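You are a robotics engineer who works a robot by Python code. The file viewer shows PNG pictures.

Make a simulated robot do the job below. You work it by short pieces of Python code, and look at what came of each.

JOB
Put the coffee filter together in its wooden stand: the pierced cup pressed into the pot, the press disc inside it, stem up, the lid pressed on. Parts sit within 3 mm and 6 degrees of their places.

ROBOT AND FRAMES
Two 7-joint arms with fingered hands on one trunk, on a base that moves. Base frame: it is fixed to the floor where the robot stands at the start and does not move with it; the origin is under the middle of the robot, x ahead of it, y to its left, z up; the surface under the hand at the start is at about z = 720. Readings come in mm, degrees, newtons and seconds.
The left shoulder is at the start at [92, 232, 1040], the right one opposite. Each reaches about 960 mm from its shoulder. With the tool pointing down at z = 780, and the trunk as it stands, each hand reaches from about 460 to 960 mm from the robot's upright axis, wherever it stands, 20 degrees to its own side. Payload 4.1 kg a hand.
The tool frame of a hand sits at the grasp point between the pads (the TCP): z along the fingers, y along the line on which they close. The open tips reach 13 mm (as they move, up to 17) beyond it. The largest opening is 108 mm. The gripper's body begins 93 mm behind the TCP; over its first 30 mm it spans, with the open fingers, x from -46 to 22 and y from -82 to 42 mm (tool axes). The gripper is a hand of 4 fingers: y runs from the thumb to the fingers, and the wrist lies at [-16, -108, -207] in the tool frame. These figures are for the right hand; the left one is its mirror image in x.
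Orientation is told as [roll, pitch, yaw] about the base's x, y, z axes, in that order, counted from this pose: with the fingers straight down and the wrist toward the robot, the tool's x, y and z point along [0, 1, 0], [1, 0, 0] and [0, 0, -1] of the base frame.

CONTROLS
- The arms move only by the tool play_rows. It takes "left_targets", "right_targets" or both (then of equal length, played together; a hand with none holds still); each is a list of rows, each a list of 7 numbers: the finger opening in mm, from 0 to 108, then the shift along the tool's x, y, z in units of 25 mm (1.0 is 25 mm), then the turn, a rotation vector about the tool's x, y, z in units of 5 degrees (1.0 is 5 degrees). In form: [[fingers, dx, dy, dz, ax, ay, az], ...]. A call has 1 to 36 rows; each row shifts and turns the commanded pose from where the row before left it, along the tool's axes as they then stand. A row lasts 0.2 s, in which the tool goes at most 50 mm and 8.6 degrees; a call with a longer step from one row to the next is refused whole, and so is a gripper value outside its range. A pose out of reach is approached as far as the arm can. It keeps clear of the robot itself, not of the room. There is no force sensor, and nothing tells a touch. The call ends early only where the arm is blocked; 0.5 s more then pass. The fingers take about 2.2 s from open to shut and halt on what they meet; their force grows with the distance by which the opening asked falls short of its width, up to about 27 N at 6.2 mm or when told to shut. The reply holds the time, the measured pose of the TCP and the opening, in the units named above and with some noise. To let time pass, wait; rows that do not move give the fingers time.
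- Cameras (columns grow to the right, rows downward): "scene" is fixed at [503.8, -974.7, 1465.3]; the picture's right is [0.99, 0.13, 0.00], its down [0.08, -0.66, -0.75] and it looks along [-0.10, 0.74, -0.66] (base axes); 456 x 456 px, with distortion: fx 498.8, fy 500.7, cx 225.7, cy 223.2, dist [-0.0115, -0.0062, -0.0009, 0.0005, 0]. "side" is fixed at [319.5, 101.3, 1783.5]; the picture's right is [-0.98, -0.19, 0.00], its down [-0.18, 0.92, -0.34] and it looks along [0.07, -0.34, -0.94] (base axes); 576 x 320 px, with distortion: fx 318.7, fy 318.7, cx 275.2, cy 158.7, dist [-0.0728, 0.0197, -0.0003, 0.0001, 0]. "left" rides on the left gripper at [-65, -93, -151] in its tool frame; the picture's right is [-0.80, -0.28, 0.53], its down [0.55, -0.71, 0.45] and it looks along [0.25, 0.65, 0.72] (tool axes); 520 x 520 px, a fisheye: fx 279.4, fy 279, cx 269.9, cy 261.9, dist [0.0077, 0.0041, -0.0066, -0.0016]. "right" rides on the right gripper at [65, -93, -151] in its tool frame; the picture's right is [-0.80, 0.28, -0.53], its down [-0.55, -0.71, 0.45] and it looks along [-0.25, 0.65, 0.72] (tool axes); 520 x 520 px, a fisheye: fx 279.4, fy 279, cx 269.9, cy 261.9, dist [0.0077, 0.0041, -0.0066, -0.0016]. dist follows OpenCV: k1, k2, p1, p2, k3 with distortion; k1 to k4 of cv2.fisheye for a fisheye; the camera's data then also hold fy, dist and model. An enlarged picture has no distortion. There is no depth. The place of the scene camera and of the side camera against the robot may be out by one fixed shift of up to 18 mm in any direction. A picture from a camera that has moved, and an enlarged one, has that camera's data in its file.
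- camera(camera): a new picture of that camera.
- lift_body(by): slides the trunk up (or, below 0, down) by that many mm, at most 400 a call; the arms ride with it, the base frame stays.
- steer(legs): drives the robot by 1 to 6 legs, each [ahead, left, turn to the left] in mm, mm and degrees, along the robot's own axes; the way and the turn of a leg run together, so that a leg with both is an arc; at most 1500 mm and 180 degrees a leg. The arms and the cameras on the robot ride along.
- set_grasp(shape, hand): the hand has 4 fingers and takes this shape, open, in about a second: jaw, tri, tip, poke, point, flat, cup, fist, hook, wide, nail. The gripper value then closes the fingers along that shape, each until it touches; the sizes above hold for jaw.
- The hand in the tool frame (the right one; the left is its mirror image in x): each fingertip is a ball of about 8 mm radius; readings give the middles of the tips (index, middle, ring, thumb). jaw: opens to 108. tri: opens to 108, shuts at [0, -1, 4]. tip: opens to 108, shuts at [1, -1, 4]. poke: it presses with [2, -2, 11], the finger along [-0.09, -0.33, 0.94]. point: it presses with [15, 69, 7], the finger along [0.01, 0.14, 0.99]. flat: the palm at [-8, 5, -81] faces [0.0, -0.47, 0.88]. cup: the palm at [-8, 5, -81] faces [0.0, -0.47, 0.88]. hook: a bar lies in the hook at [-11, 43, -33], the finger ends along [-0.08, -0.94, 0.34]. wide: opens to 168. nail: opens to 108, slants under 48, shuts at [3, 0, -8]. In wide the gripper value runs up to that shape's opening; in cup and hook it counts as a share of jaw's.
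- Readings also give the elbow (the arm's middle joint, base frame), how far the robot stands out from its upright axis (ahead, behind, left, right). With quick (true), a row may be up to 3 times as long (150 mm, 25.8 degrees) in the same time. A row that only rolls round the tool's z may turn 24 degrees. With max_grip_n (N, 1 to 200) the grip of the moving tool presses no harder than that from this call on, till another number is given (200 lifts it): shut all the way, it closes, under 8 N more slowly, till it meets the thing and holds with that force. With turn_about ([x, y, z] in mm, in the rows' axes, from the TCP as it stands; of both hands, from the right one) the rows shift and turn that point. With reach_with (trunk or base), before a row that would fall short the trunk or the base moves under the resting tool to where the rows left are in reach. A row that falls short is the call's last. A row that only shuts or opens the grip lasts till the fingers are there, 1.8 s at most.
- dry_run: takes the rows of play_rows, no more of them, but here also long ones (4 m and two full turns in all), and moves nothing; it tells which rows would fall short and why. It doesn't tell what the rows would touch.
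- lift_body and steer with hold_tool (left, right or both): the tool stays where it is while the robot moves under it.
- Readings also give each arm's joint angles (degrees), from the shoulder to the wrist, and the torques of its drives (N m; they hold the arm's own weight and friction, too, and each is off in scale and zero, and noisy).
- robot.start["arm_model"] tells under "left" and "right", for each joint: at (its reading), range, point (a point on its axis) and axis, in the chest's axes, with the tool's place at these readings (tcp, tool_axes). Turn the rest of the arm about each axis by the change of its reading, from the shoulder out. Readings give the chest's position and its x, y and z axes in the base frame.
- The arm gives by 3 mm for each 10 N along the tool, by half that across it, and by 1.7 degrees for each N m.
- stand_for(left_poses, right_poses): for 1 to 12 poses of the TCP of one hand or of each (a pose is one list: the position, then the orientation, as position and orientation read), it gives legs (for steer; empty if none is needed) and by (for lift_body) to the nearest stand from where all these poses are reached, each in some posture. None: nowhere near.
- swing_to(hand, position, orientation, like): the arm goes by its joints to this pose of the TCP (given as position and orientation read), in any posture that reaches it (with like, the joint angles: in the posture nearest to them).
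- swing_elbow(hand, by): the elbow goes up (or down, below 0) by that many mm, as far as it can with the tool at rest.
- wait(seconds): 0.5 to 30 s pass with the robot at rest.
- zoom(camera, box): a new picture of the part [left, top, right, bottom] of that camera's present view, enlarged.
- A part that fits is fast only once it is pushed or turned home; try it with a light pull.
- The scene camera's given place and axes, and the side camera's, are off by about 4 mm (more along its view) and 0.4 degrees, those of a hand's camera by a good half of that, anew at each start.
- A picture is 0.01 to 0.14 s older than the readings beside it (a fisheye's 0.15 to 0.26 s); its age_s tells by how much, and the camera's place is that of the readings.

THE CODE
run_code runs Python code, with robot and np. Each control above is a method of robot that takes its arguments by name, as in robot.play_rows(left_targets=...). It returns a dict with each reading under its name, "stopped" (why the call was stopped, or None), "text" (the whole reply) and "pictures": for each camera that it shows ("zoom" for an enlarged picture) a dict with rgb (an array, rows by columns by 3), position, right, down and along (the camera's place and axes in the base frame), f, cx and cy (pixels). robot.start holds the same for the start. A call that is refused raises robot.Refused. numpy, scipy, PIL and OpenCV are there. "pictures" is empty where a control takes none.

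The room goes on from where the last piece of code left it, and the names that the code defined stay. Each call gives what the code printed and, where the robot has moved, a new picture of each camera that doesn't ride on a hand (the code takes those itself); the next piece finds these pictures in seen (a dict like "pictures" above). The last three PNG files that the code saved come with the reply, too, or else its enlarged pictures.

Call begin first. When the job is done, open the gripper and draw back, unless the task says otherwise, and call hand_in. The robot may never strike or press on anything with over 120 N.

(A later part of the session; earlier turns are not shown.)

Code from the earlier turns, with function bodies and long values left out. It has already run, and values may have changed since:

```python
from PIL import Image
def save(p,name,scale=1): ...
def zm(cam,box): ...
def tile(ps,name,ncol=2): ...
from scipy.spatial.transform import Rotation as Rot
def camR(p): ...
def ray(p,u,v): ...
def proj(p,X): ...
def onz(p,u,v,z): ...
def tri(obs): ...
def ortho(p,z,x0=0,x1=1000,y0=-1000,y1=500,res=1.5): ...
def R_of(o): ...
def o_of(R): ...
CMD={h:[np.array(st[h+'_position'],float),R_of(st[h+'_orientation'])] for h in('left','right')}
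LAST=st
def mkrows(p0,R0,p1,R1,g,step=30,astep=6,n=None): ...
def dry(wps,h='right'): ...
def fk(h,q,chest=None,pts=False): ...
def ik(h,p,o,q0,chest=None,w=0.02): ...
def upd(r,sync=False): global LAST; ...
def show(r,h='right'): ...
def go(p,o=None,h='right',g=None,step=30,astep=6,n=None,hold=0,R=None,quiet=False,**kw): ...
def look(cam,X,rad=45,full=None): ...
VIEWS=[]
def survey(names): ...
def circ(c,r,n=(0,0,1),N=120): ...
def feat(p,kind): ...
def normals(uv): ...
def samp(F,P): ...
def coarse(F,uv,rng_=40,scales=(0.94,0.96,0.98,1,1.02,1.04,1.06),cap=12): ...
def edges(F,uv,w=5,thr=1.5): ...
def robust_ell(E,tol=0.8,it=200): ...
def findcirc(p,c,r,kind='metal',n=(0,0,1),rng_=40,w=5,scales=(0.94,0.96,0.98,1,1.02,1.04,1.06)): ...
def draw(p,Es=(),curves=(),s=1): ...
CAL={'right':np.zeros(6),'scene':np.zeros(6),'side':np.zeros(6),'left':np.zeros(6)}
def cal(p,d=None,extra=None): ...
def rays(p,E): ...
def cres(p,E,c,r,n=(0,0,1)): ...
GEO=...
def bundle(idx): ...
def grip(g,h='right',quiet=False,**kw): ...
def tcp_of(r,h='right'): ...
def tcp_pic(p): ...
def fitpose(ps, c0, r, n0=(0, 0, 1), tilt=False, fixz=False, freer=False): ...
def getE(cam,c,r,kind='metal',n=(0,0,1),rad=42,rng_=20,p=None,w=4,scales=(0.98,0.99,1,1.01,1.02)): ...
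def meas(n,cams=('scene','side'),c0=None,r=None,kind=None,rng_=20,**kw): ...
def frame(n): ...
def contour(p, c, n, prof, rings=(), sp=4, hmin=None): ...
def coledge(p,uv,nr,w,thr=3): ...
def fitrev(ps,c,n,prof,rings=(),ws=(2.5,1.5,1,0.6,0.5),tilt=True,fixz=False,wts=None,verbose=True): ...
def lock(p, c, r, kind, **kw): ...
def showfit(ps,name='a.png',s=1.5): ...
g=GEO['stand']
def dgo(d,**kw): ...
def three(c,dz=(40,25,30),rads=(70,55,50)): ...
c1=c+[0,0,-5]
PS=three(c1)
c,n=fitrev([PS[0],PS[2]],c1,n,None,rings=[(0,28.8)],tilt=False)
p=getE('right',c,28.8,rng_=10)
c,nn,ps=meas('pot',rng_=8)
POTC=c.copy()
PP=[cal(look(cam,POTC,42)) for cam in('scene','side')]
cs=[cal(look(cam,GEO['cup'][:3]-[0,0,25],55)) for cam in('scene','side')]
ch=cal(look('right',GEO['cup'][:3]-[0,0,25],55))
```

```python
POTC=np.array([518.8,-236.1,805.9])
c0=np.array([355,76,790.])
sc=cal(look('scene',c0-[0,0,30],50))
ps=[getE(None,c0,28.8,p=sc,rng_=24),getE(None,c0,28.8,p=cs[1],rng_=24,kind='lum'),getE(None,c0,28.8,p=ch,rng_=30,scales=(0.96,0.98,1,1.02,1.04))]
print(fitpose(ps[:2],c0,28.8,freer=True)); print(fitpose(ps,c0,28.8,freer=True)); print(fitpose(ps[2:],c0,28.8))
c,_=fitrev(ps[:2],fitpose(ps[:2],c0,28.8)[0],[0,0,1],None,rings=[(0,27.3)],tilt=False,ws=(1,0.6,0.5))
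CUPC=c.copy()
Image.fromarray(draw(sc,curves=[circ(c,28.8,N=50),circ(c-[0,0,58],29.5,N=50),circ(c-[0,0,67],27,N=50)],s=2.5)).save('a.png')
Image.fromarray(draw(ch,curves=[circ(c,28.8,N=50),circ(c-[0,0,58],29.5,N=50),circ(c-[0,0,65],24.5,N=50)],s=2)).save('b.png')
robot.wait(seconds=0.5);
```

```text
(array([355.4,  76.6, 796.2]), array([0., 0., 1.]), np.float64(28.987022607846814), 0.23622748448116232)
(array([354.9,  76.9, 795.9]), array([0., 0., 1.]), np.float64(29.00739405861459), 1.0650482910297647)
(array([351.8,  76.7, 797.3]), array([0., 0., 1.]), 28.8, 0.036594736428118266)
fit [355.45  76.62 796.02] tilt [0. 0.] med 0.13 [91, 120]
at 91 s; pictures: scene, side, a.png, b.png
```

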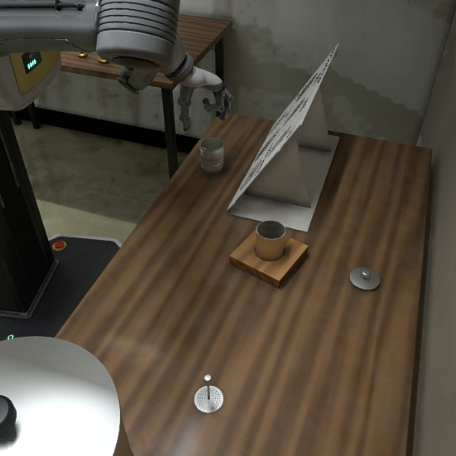

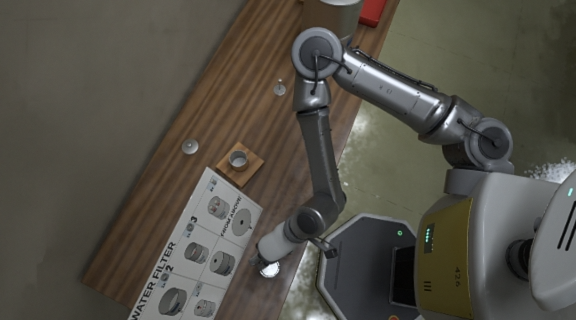

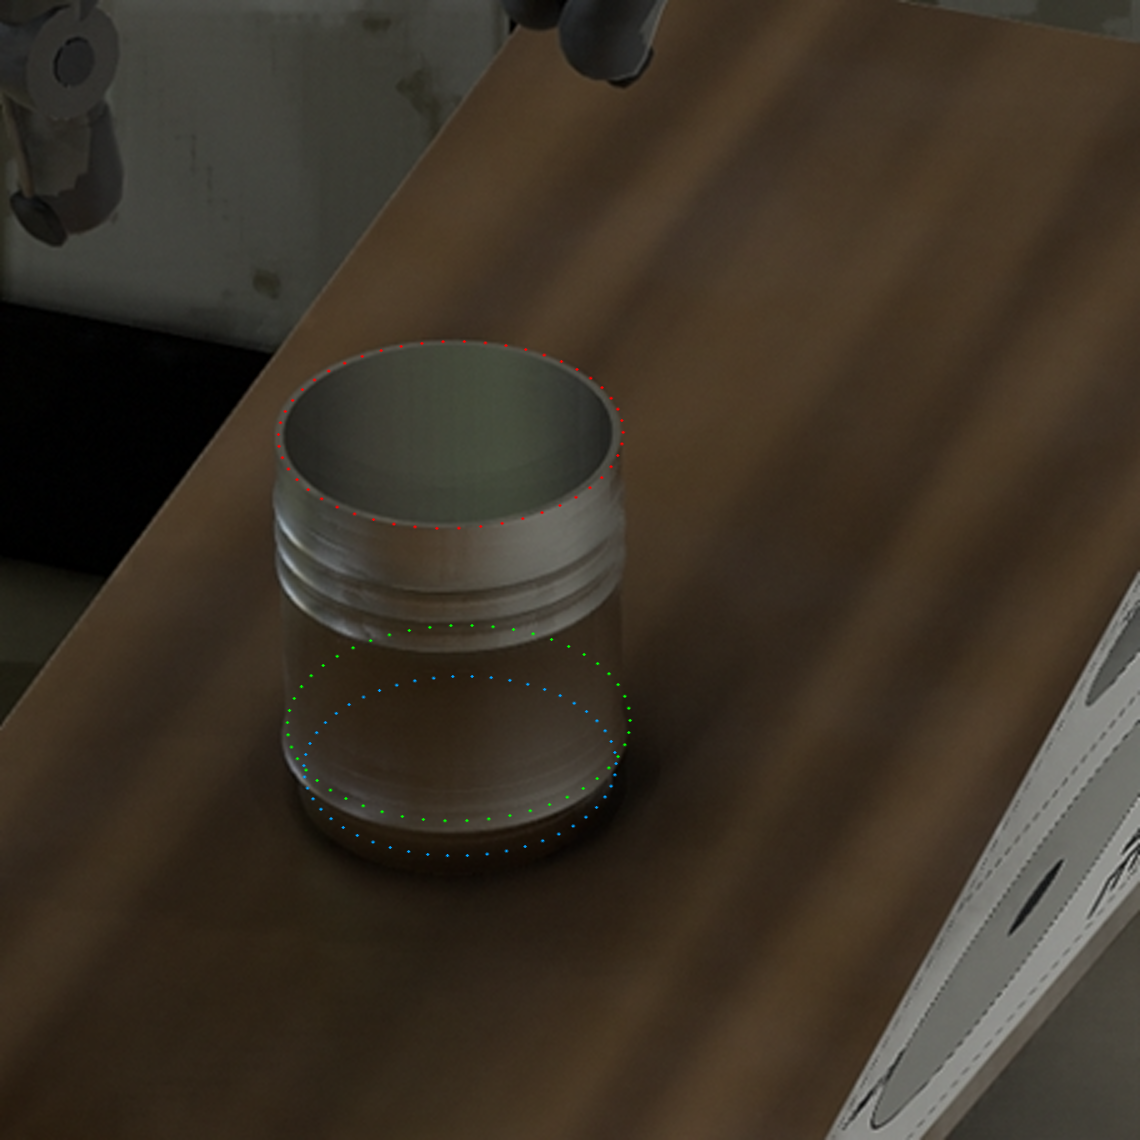

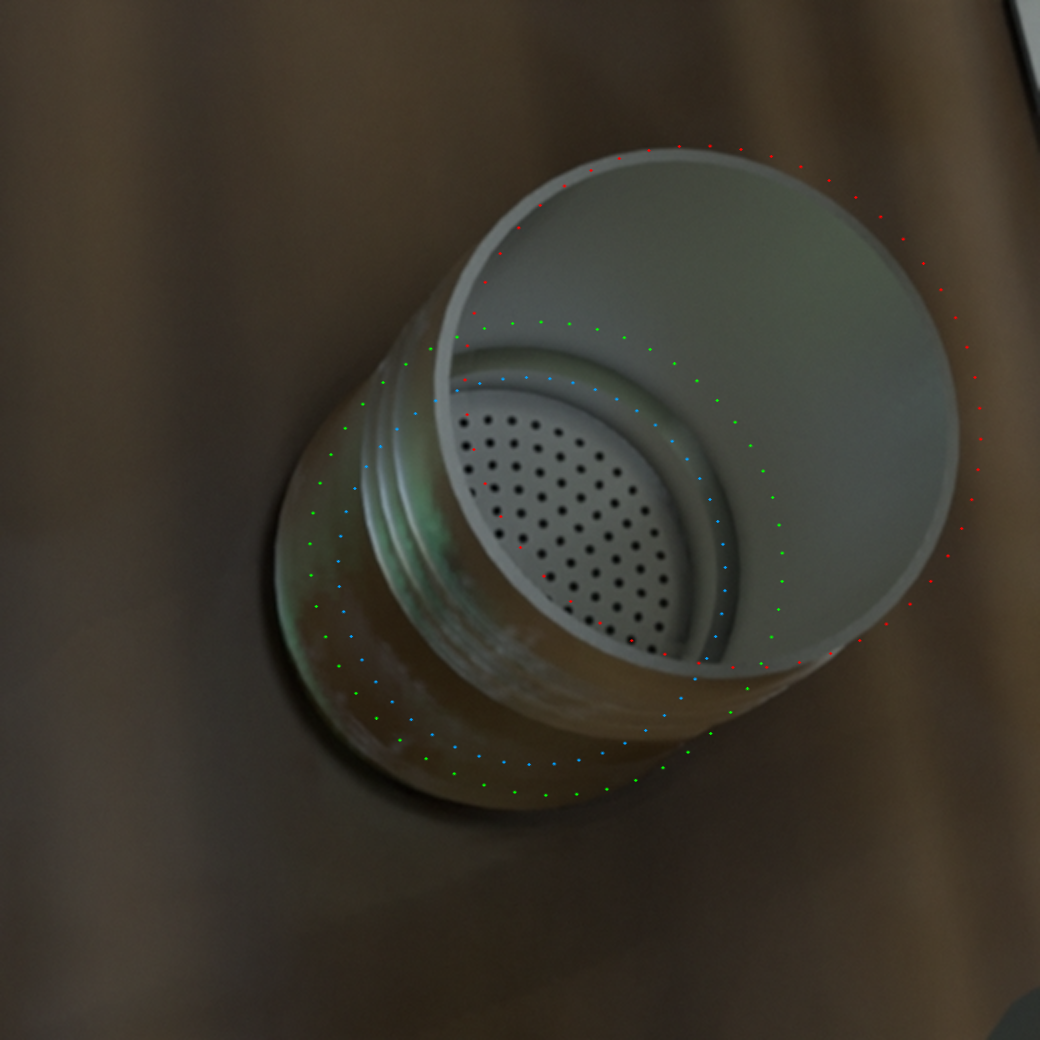

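```python
GEO['cup']=np.r_[353,76.7,796.5,29.]
def raw(p):
    q=dict(p); d=CAL[p['cam']]; Rn=camR(p).T; Rm=Rn@Rot.from_rotvec(np.radians(d[3:])).as_matrix().T
    q['position']=np.array(p['position'])-Rm@d[:3]; q['right'],q['down'],q['along']=Rm.T; return q
for p in ps:
    q=raw(p); q['obj']='cup'; VIEWS.append(q)
ims=[]
for pos,o in [([352,77,870],[0,0,20]),([352,77,835],[0,0,40])]:
    go(pos,o,hold=2)
    p=getE('right',GEO['cup'][:3],28.8,rng_=24); print(fitpose([p],GEO['cup'][:3],28.8),len(p['E'])); ims.append(draw(p,[p['E']]))
    q=raw(p); q['obj']='cup'; VIEWS.append(q)
tile(ims,'a.png')
POTraw=[raw(p) for p in PP]
CAL_old={k:v.copy() for k,v in CAL.items()}
GEO['pot']=np.array([351.58,-472.39,793.22,29.04]); names=['pot','disc','lid','stand','cup']
bundle(range(len(VIEWS)))
```

```text
t 92.8 stopped None right [351.7, 77.1, 868.3] [0.0, 0.0, 19.8] open 80.5 q [94.9, 29.7, -107.0, 129.9, 35.9, -72.5, 117.5]
   err [-0.3  0.1 -1.7]
(array([353.5,  77. , 795.6]), array([0., 0., 1.]), 28.8, 0.03713399379224752) 120
t 94.2 stopped None right [351.5, 78.4, 832.1] [0.1, 0.0, 40.3] open 80.5 q [91.4, 32.9, -111.2, 126.6, 25.5, -55.8, 101.4]
   err [-0.5  1.4 -2.9]
(array([352.2,  76.7, 794.3]), array([0., 0., 1.]), 28.8, 0.05614320350098543) 119
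{'pot': array([ 352.23, -473.33,  792.49,   29.14]), 'disc': array([ 442.37, -567.74,  722.79,   24.  ]), 'lid': array([ 713.91, -273.19,  728.61,   29.63]), 'stand': array([ 518.86, -236.26,  746.99,   30.36]), 'cup': array([351.89,  76.65, 799.17,  28.12])}
{'right': array([ 4.01, -0.93,  3.44, -0.15, -0.42,  0.07]), 'scene': array([ 30.74,   1.8 , -17.02,   0.37,  -0.64,   0.52]), 'side': array([ -5.02, -11.21,   6.18,  -0.23,  -0.28,  -0.02]), 'left': array([0., 0., 0., 0., 0., 0.])}
[0.49 0.31 0.6  0.05 0.13 0.06]
[(0, 1.2), (1, 1.33), (2, 1.26), (3, 0.45), (4, 0.87), (5, 0.72), (6, 1.39), (7, 0.76), (8, 1.47), (9, 0.63), (10, 1.17), (11, 1.47), (12, 1.43), (13, 0.41), (14, 0.24), (15, 1.07), (16, 1.22), (17, 0.24), (18, 0.09), (19, 0.19), (20, 0.29), (21, 0.27), (22, 0.22), (23, 0.13), (24, 0.24), (25, 0.57), (26, 0.82), (27, 0.58), (28, 0.7), (29, 1.19)]
at 94 s; pictures: scene, side, a.png
```

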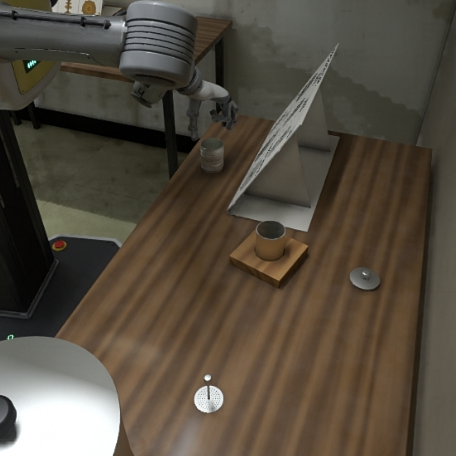

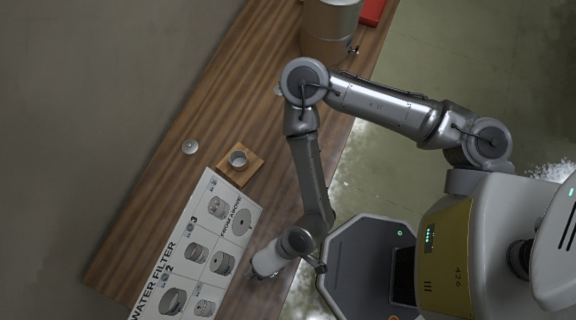

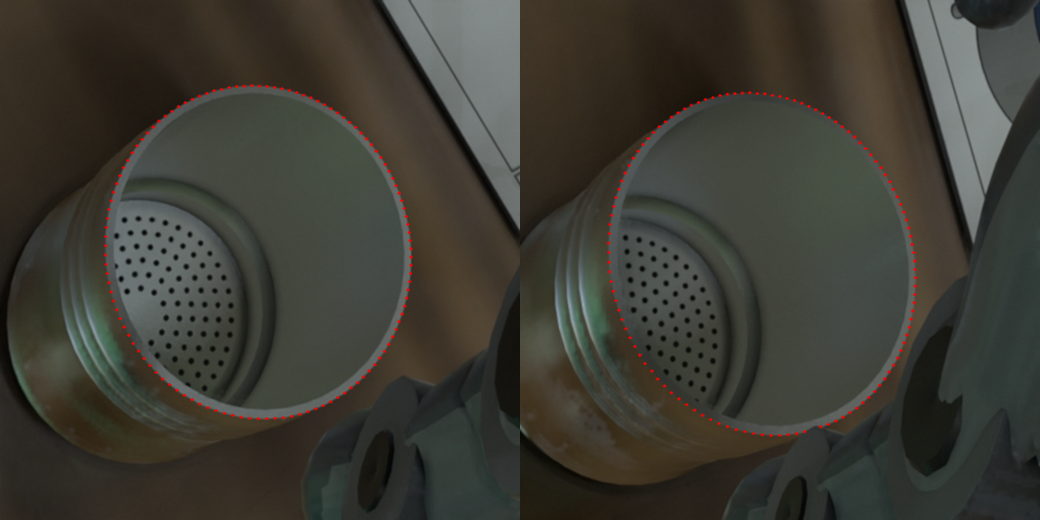

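```python
CAL.update({k:v.copy() for k,v in CAL_old.items()})
GEO.update({'pot':np.r_[POTC,28.9],'disc':np.array([440.63,-566.7,724.82,23.86]),'lid':np.array([712.85,-274.38,729.87,29.52]),'stand':np.array([519.07,-236.61,747.02,30.33]),'cup':np.array([352.5,76.8,795.5,28.8])})
g=GEO['cup']
go([352,77,800],step=10); go([352,77,787],step=7,hold=2)
p=getE('right',g[:3],28.8,rng_=30); c,n,rr,e=fitpose([p],g[:3],28.8); print(c,e,len(p['E']))
tp,tR=tcp_pic(raw(p)); print('in tool',tR.T@(c-tp))
tile([draw(p,[p['E']]),look('scene',g[:3],70),look('side',g[:3],70)],'a.png')
```

```text
t 95.4 stopped None right [353.1, 77.5, 798.4] [0.1, 0.0, 40.2] open 80.5 q [87.3, 31.2, -112.7, 123.3, 21.4, -55.5, 101.7]
   err [ 1.1  0.5 -1.6]
t 96.2 stopped None right [352.2, 78.1, 784.2] [0.1, 0.0, 40.2] open 80.5 q [85.5, 30.4, -112.9, 122.1, 20.0, -55.6, 101.6]
   err [ 0.2  1.1 -2.8]
[353.   78.  794.9] 0.052610274201912874 72
in tool [-2.3  0.3 -9.2]
at 96 s; pictures: scene, side, a.png
```

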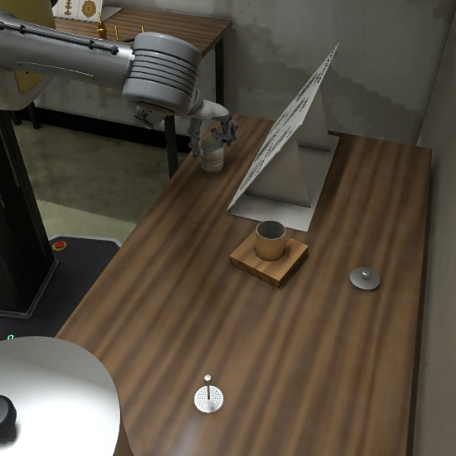

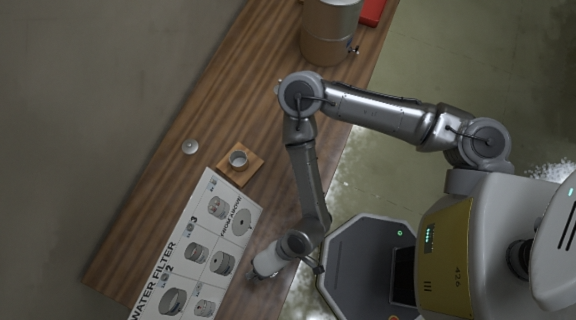

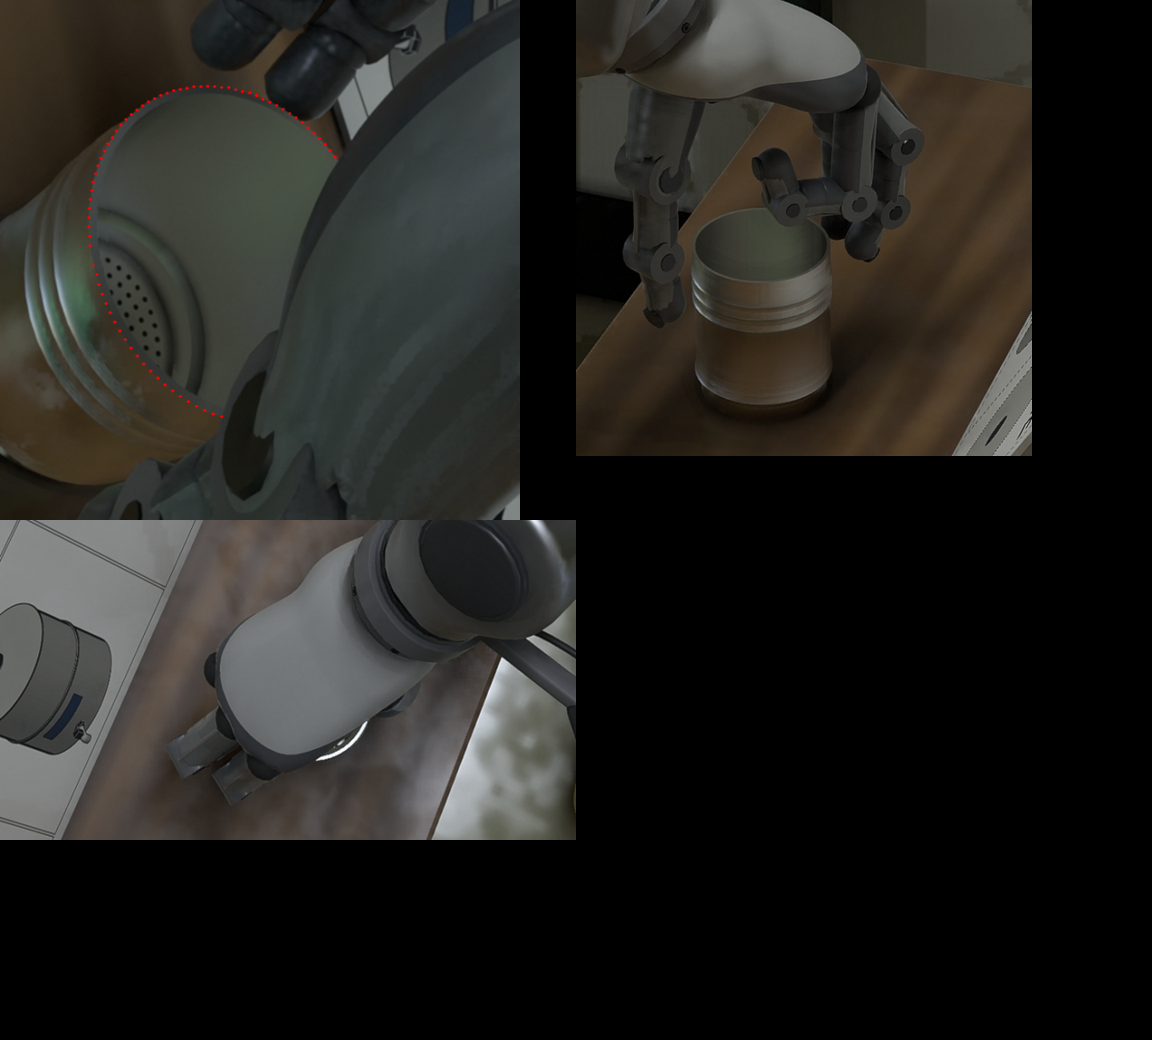

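```python
grip(66); grip(0,max_grip_n=14); grip(0,max_grip_n=24)
go([352,77,815],step=7,hold=1); print(LAST['right_fingertips'],LAST['right_opening'])
a1=look('scene',[352,77,800],70)
go([352,77,900],step=15)
go([365,-100,900],step=25); go([410,-230,900],[0,0,25],step=25)
print(LAST['right_fingertips'],LAST['right_opening'])
tile([a1,look('scene',[410,-230,880],70),look('right',[410,-230,890],55)],'a.png')
```

```text
grip 66 -> 63.2 [[8.7, 39.9, 5.2], [-9.6, 39.3, 3.5], [-27.6, -7.4, -59.3], [-4.0, -38.4, 2.5]] [352.3, 78.1, 784.2] None
grip 0 -> 55.3 [[10.2, 32.7, 5.2], [-8.7, 35.8, 4.9], [-27.6, -7.4, -59.3], [-4.0, -38.4, 2.5]] [352.4, 78.2, 784.3] None
grip 0 -> 47.9 [[9.9, 32.4, 4.2], [-10.7, 34.4, 3.4], [-27.4, -7.0, -66.4], [-2.7, -35.0, 2.8]] [352.3, 78.1, 784.1] None
t 100.4 stopped None right [352.4, 78.2, 812.8] [0.2, 0.0, 40.2] open 47.3 q [88.9, 31.9, -111.9, 124.7, 23.2, -55.7, 101.5]
   err [ 0.4  1.2 -2.2]
[[9.9, 32.4, 4.2], [-10.7, 34.4, 3.4], [-26.7, -4.7, -70.8], [-2.7, -35.0, 2.8]] 47.3
t 102.3 stopped None right [352.0, 77.5, 898.3] [0.2, 0.0, 40.2] open 46.9 q [99.3, 36.5, -108.5, 131.0, 33.9, -54.6, 100.3]
   err [ 0.   0.5 -1.7]
t 104.4 stopped None right [366.0, -100.0, 901.5] [0.2, -0.1, 40.2] open 46.7 q [95.7, 64.9, -117.5, 139.8, 25.3, -41.6, 87.0]
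   err [1.  0.  1.5]
t 106.2 stopped None right [409.6, -231.5, 900.0] [0.0, 0.1, 25.4] open 46.7 q [94.6, 80.1, -121.1, 135.3, 28.7, -36.5, 82.8]
   err [-0.4 -1.5  0. ]
[[11.3, 30.0, 4.2], [-9.2, 34.1, 3.8], [-26.7, -4.7, -70.8], [-2.7, -35.0, 2.8]] 46.7
at 106 s; pictures: scene, side, a.png
```

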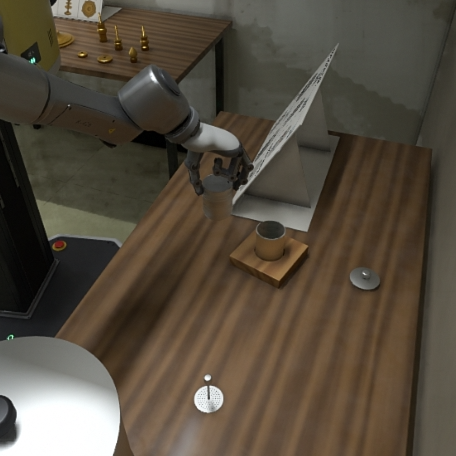

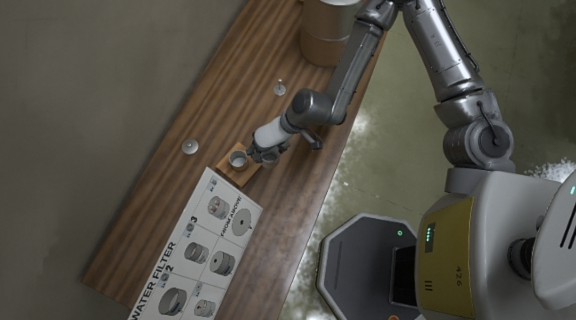

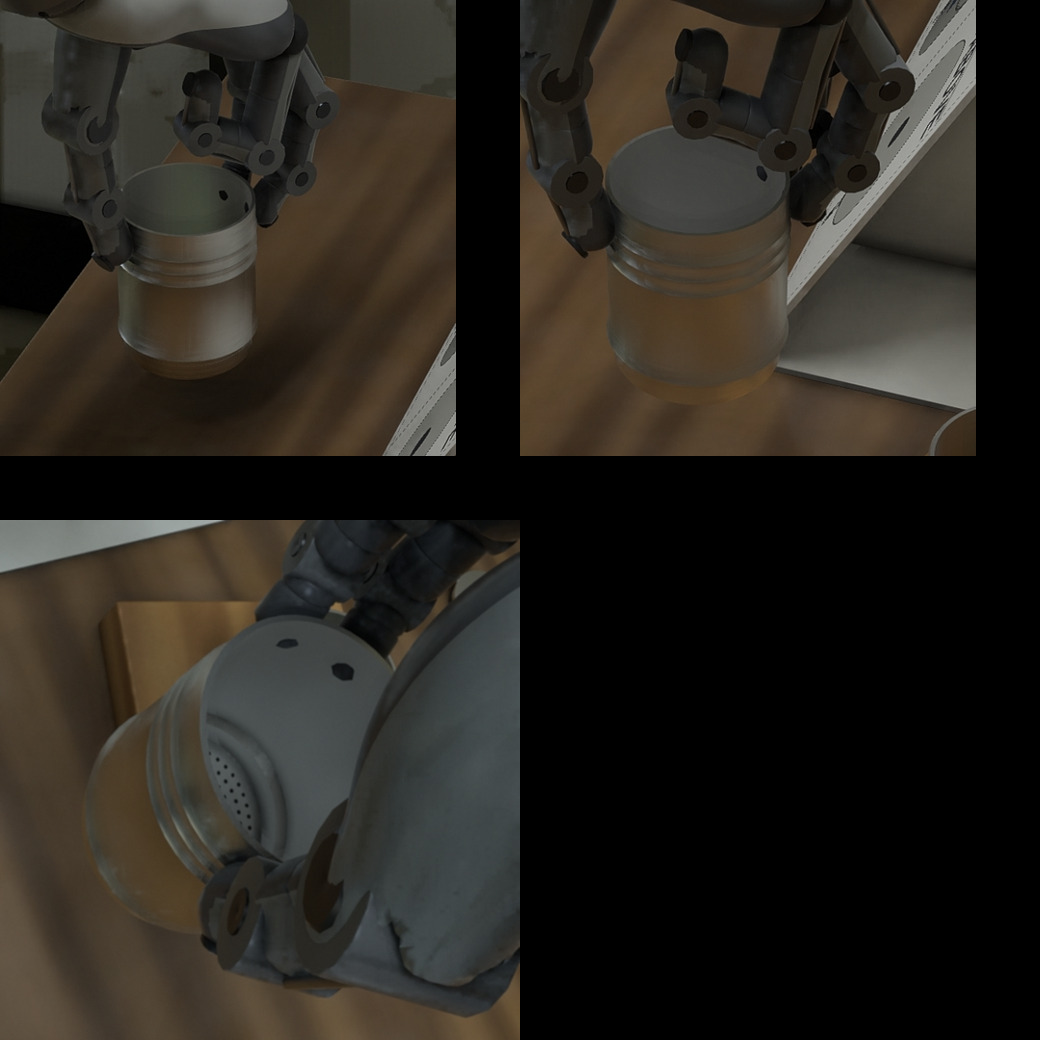

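```python
grip(0,max_grip_n=18)
go([518,-236,895],[0,0,10],step=20); go([518,-236,880],step=6,hold=2)
print(LAST['right_fingertips'],LAST['right_opening'])
tp,tR=tcp_of(LAST); c0=tp+[0,-1,10]
PS=three(c0,dz=(45,25,35),rads=(60,55,50))
CUP=[(0,28.8),(-14,28.8),(-16,29.5),(-25,29.5),(-27,28.8),(-57,28.8),(-60.3,29.7),(-61,29.6),(-69,26.8),(-73,24.5)]
tile([draw(p,curves=[circ(c0,28.8,N=40),circ(c0-[0,0,60.5],29.7,N=40),circ(POTC,27.3,N=40)],s=2) for p in PS],'a.png')
```

```text
grip 0 -> 47.5 [[11.3, 30.0, 4.2], [-9.2, 34.1, 3.8], [-26.7, -4.7, -70.8], [-2.7, -35.0, 2.8]] [409.4, -231.4, 900.1] None
t 108.6 stopped None right [517.6, -234.5, 893.9] [0.1, 0.2, 10.0] open 49.2 q [94.9, 69.2, -117.4, 119.2, 39.1, -39.7, 90.1]
   err [-0.4  1.5 -1.1]
t 110.1 stopped None right [516.2, -236.4, 877.9] [0.3, 0.0, 10.1] open 49.1 q [92.8, 68.3, -117.8, 118.1, 35.7, -39.1, 92.2]
   err [-1.8 -0.4 -2.1]
[[10.2, 31.2, 4.6], [-9.2, 34.1, 3.8], [-26.7, -4.7, -70.8], [-2.7, -35.0, 2.8]] 49.1
at 110 s; pictures: scene, side
```

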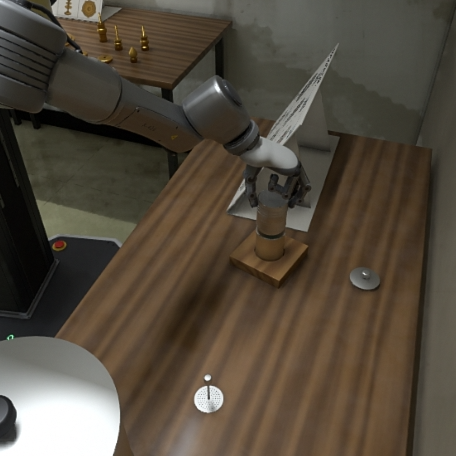

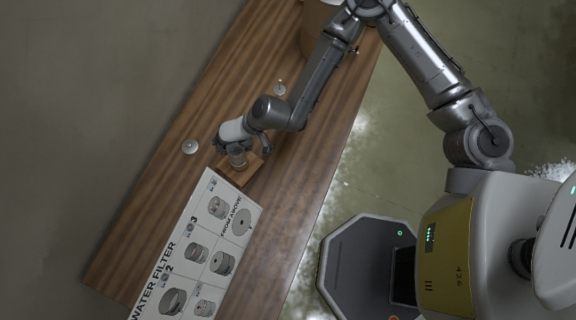

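```python
for ps in ([PS[0],PS[2]],PS):
    c,n=fitrev(ps,c0,[0,0,1],CUP,rings=[(0,27.3)],ws=(3,2,1.5,1,0.6,0.5)); print('   spigot off',(c-70*n-POTC))
tile([draw(p,[p['M']],curves=[circ(POTC,27.3,N=40)],s=1.6) for p in PS[:2]],'a.png')
Image.fromarray(draw(PS[2],[PS[2]['M']],curves=[circ(POTC,27.3,N=40)],s=2.5)).save('b.png')
robot.wait(seconds=0.5);
```

```text
fit [ 518.7  -239.76  887.55] tilt [ 0.71 -1.54] med 0.26 [189, 130]
   spigot off [-1.  -1.8 11.7]
fit [ 519.43 -238.94  887.33] tilt [ 2.59 -1.76] med 0.21 [156, 188, 128]
   spigot off [-2.5 -0.7 11.5]
at 111 s; pictures: scene, side, a.png, b.png
```

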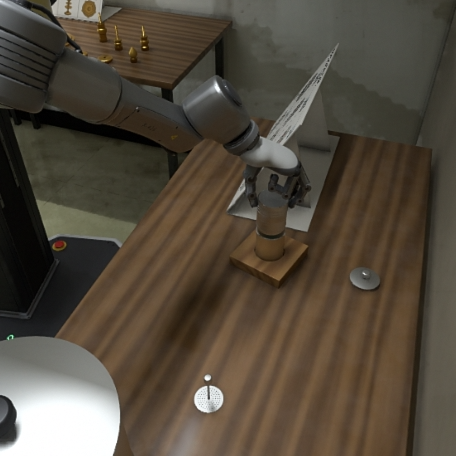

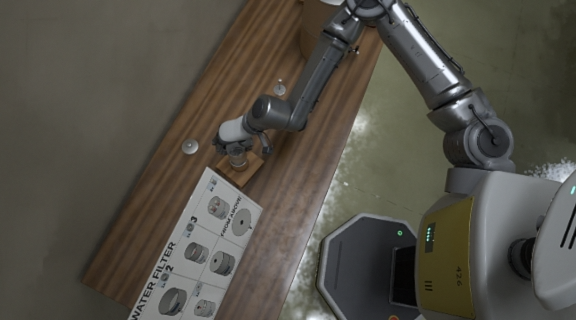

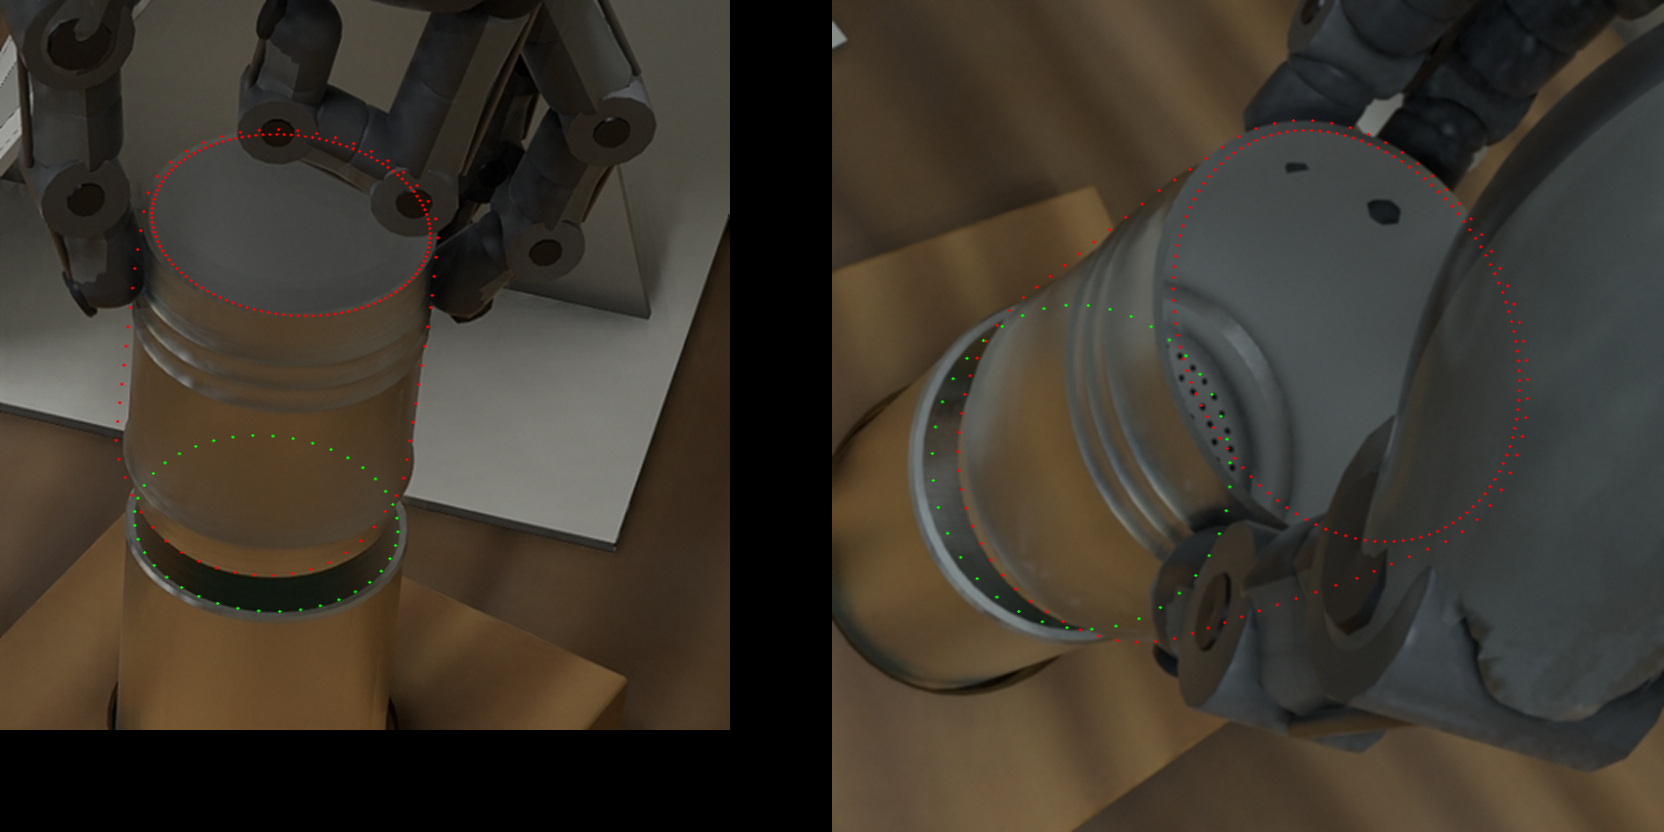

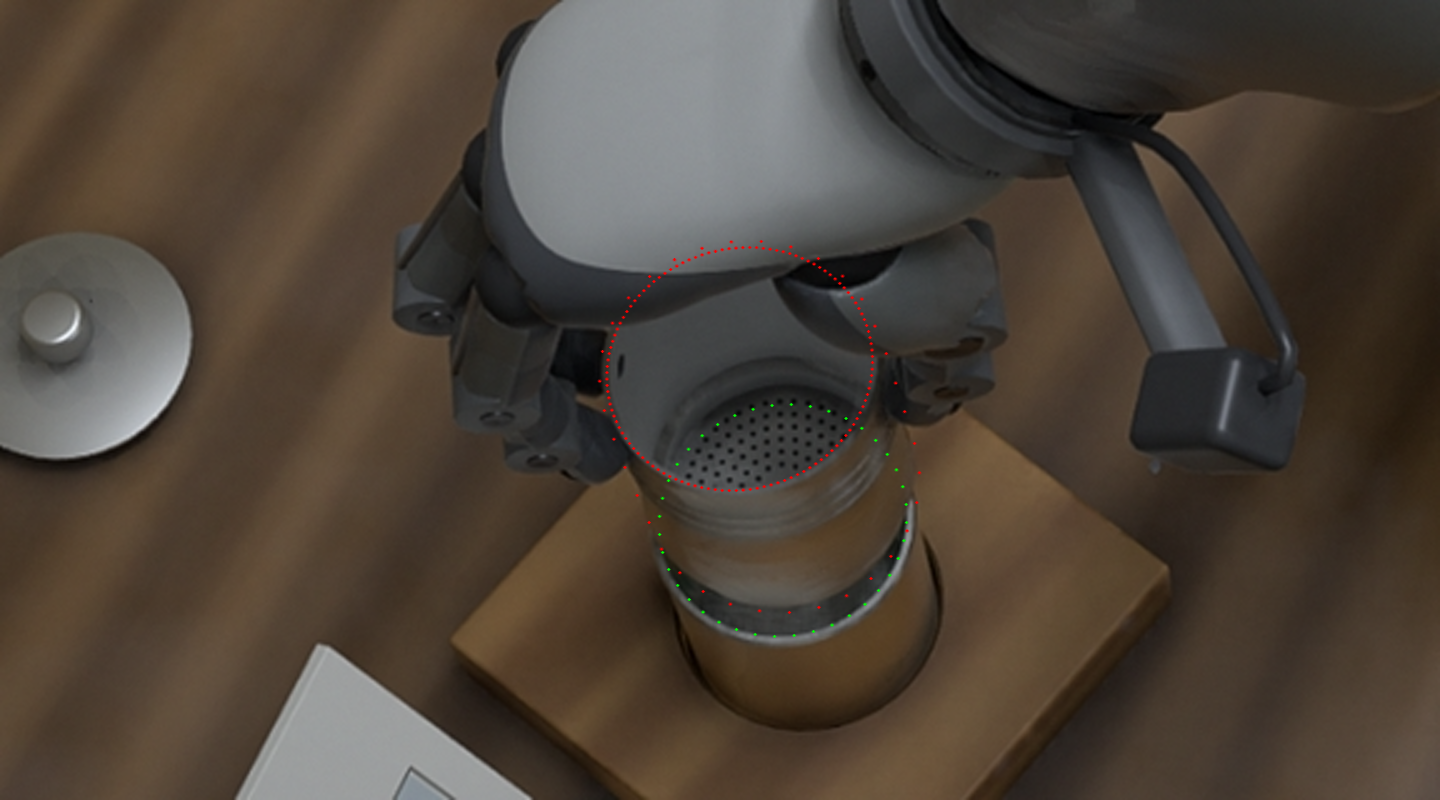

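```python
def lock2(p,c,r,ws=(3,2,1,0.6,0.4),mask=None,pol='dark'):
    # lock on the inner edge of a rim (darker inside)
    F=feat(p,pol); best=[]
    X=circ(c,r,N=180); keep=np.ones(len(X),bool) if mask is None else mask(X)
    for dx in np.arange(-4,4.01,0.2):
        for dy in np.arange(-4,4.01,0.2):
            uv=proj(p,X+[dx,dy,0]); nr=normals(uv)
            best.append((np.clip(samp(F,uv-1.2*nr)-samp(F,uv+1.2*nr),-15,15)[keep].mean(),dx,dy))
    s,dx,dy=max(best); q=dict(p); q['position']=p['position']-np.array([dx,dy,0]); print('  lock',round(s,1),round(dx,1),round(dy,1)); return q
def near(p,c,deg=65):
    d=(p['position']-c)[:2]; d/=np.linalg.norm(d)
    return lambda X:((X-c)[:,:2]@d)/np.linalg.norm((X-c)[:,:2],axis=1)>np.cos(np.radians(deg))
for hf,rf in [(-60.3,29.7),(-60.3,29.3),(-61,29.5),(-59.5,29.5)]:
    prof=[(0,28.7),(-14,28.7),(-16,29.3),(-25,29.3),(-57,28.7),(hf,rf),(-69,26.8),(-73,24.5)]
    print(hf,rf)
    for i in (27,28,29):
        p=cal(VIEWS[i]); cc=fitpose([p],GEO['cup'][:3],28.8)[0]
        fitrev([p],cc,[0,0,1],prof,rings=[(0,27.3)],ws=(1,0.6,0.4))
    print(' held:',end=''); fitrev([PS[1]],c,n,prof,rings=[(0,27.3)],ws=(2,1,0.6,0.4))
PH=lock2(PS[1],POTC,27.3,mask=near(PS[1],POTC))
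for ps in ([PH],[PS[0],PH],[PS[0],PH,PS[2]]):
    c,n=fitrev(ps,[518.7,-239.5,887.5],[0.01,-0.02,1],CUP,rings=[(0,27.3)],ws=(2,1.5,1,0.6,0.5)); print('   spigot off',(c-70*n-POTC))
tile([draw(p,[p['M']],curves=[circ(POTC,27.3,N=40)],s=1.6) for p in (PS[0],PH)],'a.png')
robot.wait(seconds=0.5);
```

```text
-60.3 29.7
fit [351.59  76.57 797.71] tilt [-0.06 -0.17] med 0.05 [337]
fit [353.23  77.09 796.16] tilt [-0.    0.11] med 0.04 [402]
fit [351.84  76.64 794.9 ] tilt [-0.03 -0.43] med 0.03 [345]
 held:fit [ 518.79 -238.7   888.38] tilt [ 2.61 -1.21] med 0.1 [178]
-60.3 29.3
fit [351.4   76.5  798.12] tilt [ 0.26 -0.1 ] med 0.05 [341]
fit [353.05  77.14 796.6 ] tilt [ 0.44 -0.01] med 0.04 [402]
fit [351.68  76.64 795.28] tilt [ 0.43 -0.32] med 0.02 [351]
 held:fit [ 518.48 -238.62  888.56] tilt [ 2.28 -1.41] med 0.06 [185]
-61 29.5
fit [351.56  76.56 797.76] tilt [-0.04 -0.18] med 0.05 [340]
fit [353.18  77.1  796.25] tilt [0.06 0.1 ] med 0.04 [400]
fit [351.8   76.64 794.98] tilt [ 0.03 -0.39] med 0.02 [348]
 held:fit [ 518.7  -238.67  888.56] tilt [ 2.64 -1.14] med 0.1 [182]
-59.5 29.5
fit [351.45  76.52 798.01] tilt [ 0.2  -0.09] med 0.05 [339]
fit [353.09  77.13 796.52] tilt [ 0.4 -0. ] med 0.04 [401]
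fit [351.72  76.64 795.2 ] tilt [ 0.35 -0.33] med 0.02 [350]
 held:fit [ 518.37 -238.59  888.65] tilt [ 2.19 -1.4 ] med 0.05 [183]
  lock 15.0 -1.4 1.2
fit [ 518.21 -239.31  889.85] tilt [ 1.14 -0.72] med 0.08 [194]
   spigot off [-2.  -2.3 14. ]
fit [ 520.28 -239.96  888.13] tilt [ 2.49 -1.31] med 0.13 [153, 189]
   spigot off [-1.6 -2.3 12.3]
fit [ 518.96 -239.49  888.19] tilt [ 1.21 -0.97] med 0.18 [181, 171, 130]
   spigot off [-1.3 -2.2 12.3]
at 111 s; pictures: scene, side, a.png
```

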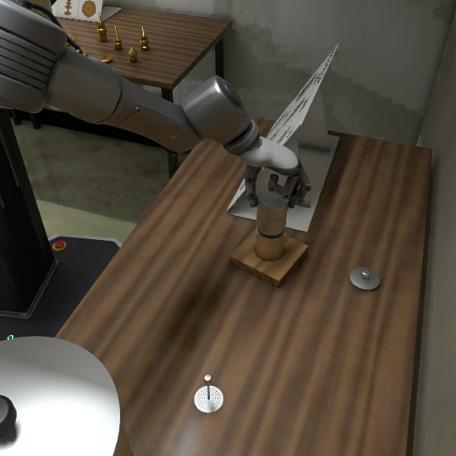

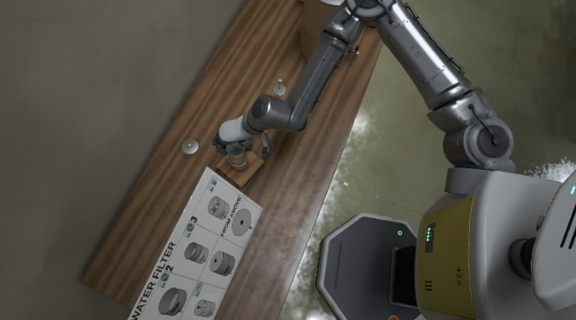

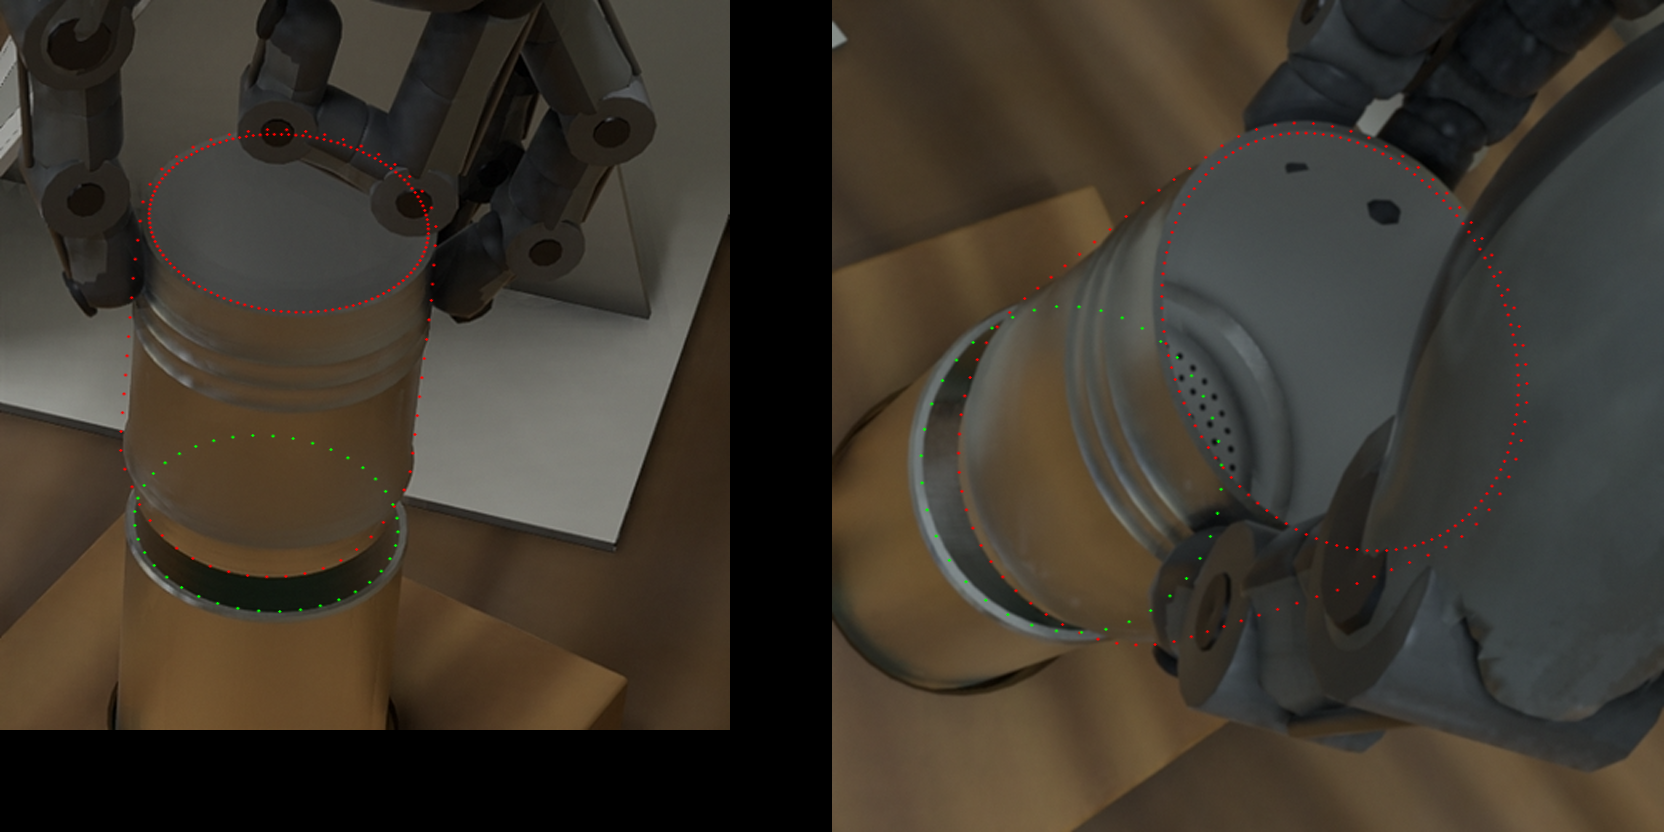

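```python
def level(n,pivot,shift,**kw):
    n=np.array(n,float); n/=np.linalg.norm(n)
    ax=np.cross(n,[0,0,1.]); Rr=Rot.from_rotvec(ax).as_matrix()
    p0,R0_=CMD['right']
    return go(pivot+Rr@(p0-pivot)+np.array(shift,float),R=Rr@R0_,**kw)
level([np.radians(0.9),np.radians(-1.0),1],c-70*n,[0.9,2.0,-6],n=3,hold=2)
c1=POTC+[0,0,76]
def cupfit(c1,n0=(0,0,1),ws=(2,1.5,1,0.6,0.5)):
    global PS
    PS=three(c1,dz=(45,25,35),rads=(60,55,50))
    PS[1]=lock2(PS[1],POTC,27.3,mask=near(PS[1],POTC))
    for ps in ([PS[1]],[PS[0],PS[2]],PS):
        c,n=fitrev(ps,c1,n0,CUP,rings=[(0,27.3)],ws=ws); print('   spigot off',(c-70*n-POTC))
    tile([draw(p,[p['M']],curves=[circ(POTC,27.3,N=40)],s=1.6) for p in PS[:2]],'a.png')
    Image.fromarray(draw(PS[2],[PS[2]['M']],curves=[circ(POTC,27.3,N=40)],s=2.5)).save('b.png')
    return c,n
c,n=cupfit(c1)
```

```text
Traceback (most recent call last):
  File "code37", line 7, in <module>
    level([np.radians(0.9),np.radians(-1.0),1],c-70*n,[0.9,2.0,-6],n=3,hold=2)
    ~~~~~^^^^^^^^^^^^^^^^^^^^^^^^^^^^^^^^^^^^^^^^^^^^^^^^^^^^^^^^^^^^^^^^^^^^^
TypeError: level() got multiple values for argument 'n'
at 111 s; pictures: none, as the robot has not moved
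```

```python
def level(nv,pivot,shift,**kw):
    nv=np.array(nv,float); nv/=np.linalg.norm(nv)
    ax=np.cross(nv,[0,0,1.]); Rr=Rot.from_rotvec(ax).as_matrix()
    p0,R0_=CMD['right']
    return go(pivot+Rr@(p0-pivot)+np.array(shift,float),R=Rr@R0_,**kw)
level([np.radians(0.9),np.radians(-1.0),1],c-70*n,[0.9,2.0,-6],n=3,hold=2)
c1=POTC+[0,0,76]
def cupfit(c1,n0=(0,0,1),ws=(2,1.5,1,0.6,0.5)):
    global PS
    PS=three(c1,dz=(45,25,35),rads=(60,55,50))
    PS[1]=lock2(PS[1],POTC,27.3,mask=near(PS[1],POTC))
    for ps in ([PS[1]],[PS[0],PS[2]],PS):
        c,n=fitrev(ps,c1,n0,CUP,rings=[(0,27.3)],ws=ws); print('   spigot off',(c-70*n-POTC))
    tile([draw(p,[p['M']],curves=[circ(POTC,27.3,N=40)],s=1.6) for p in PS[:2]],'a.png')
    Image.fromarray(draw(PS[2],[PS[2]['M']],curves=[circ(POTC,27.3,N=40)],s=2.5)).save('b.png')
    return c,n
c,n=cupfit(c1)
```

```text
t 112.6 stopped None right [518.8, -232.2, 873.1] [-0.9, -0.4, 10.0] open 49.4 q [91.9, 67.3, -117.4, 118.1, 33.7, -40.9, 93.4]
   err [ 0.9  0.7 -0.9]
  lock 14.9 0.8 -0.2
fit [ 517.5  -235.23  887.17] tilt [0.31 0.36] med 0.09 [215]
   spigot off [-1.7  0.4 11.3]
fit [ 519.02 -235.96  882.55] tilt [-0.29 -0.58] med 0.25 [201, 127]
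   spigot off [0.6 0.9 6.7]
fit [ 519.25 -235.61  882.92] tilt [0.39 0.32] med 0.19 [186, 144, 117]
   spigot off [-0.   0.1  7. ]
at 113 s; pictures: scene, side, a.png, b.png
```

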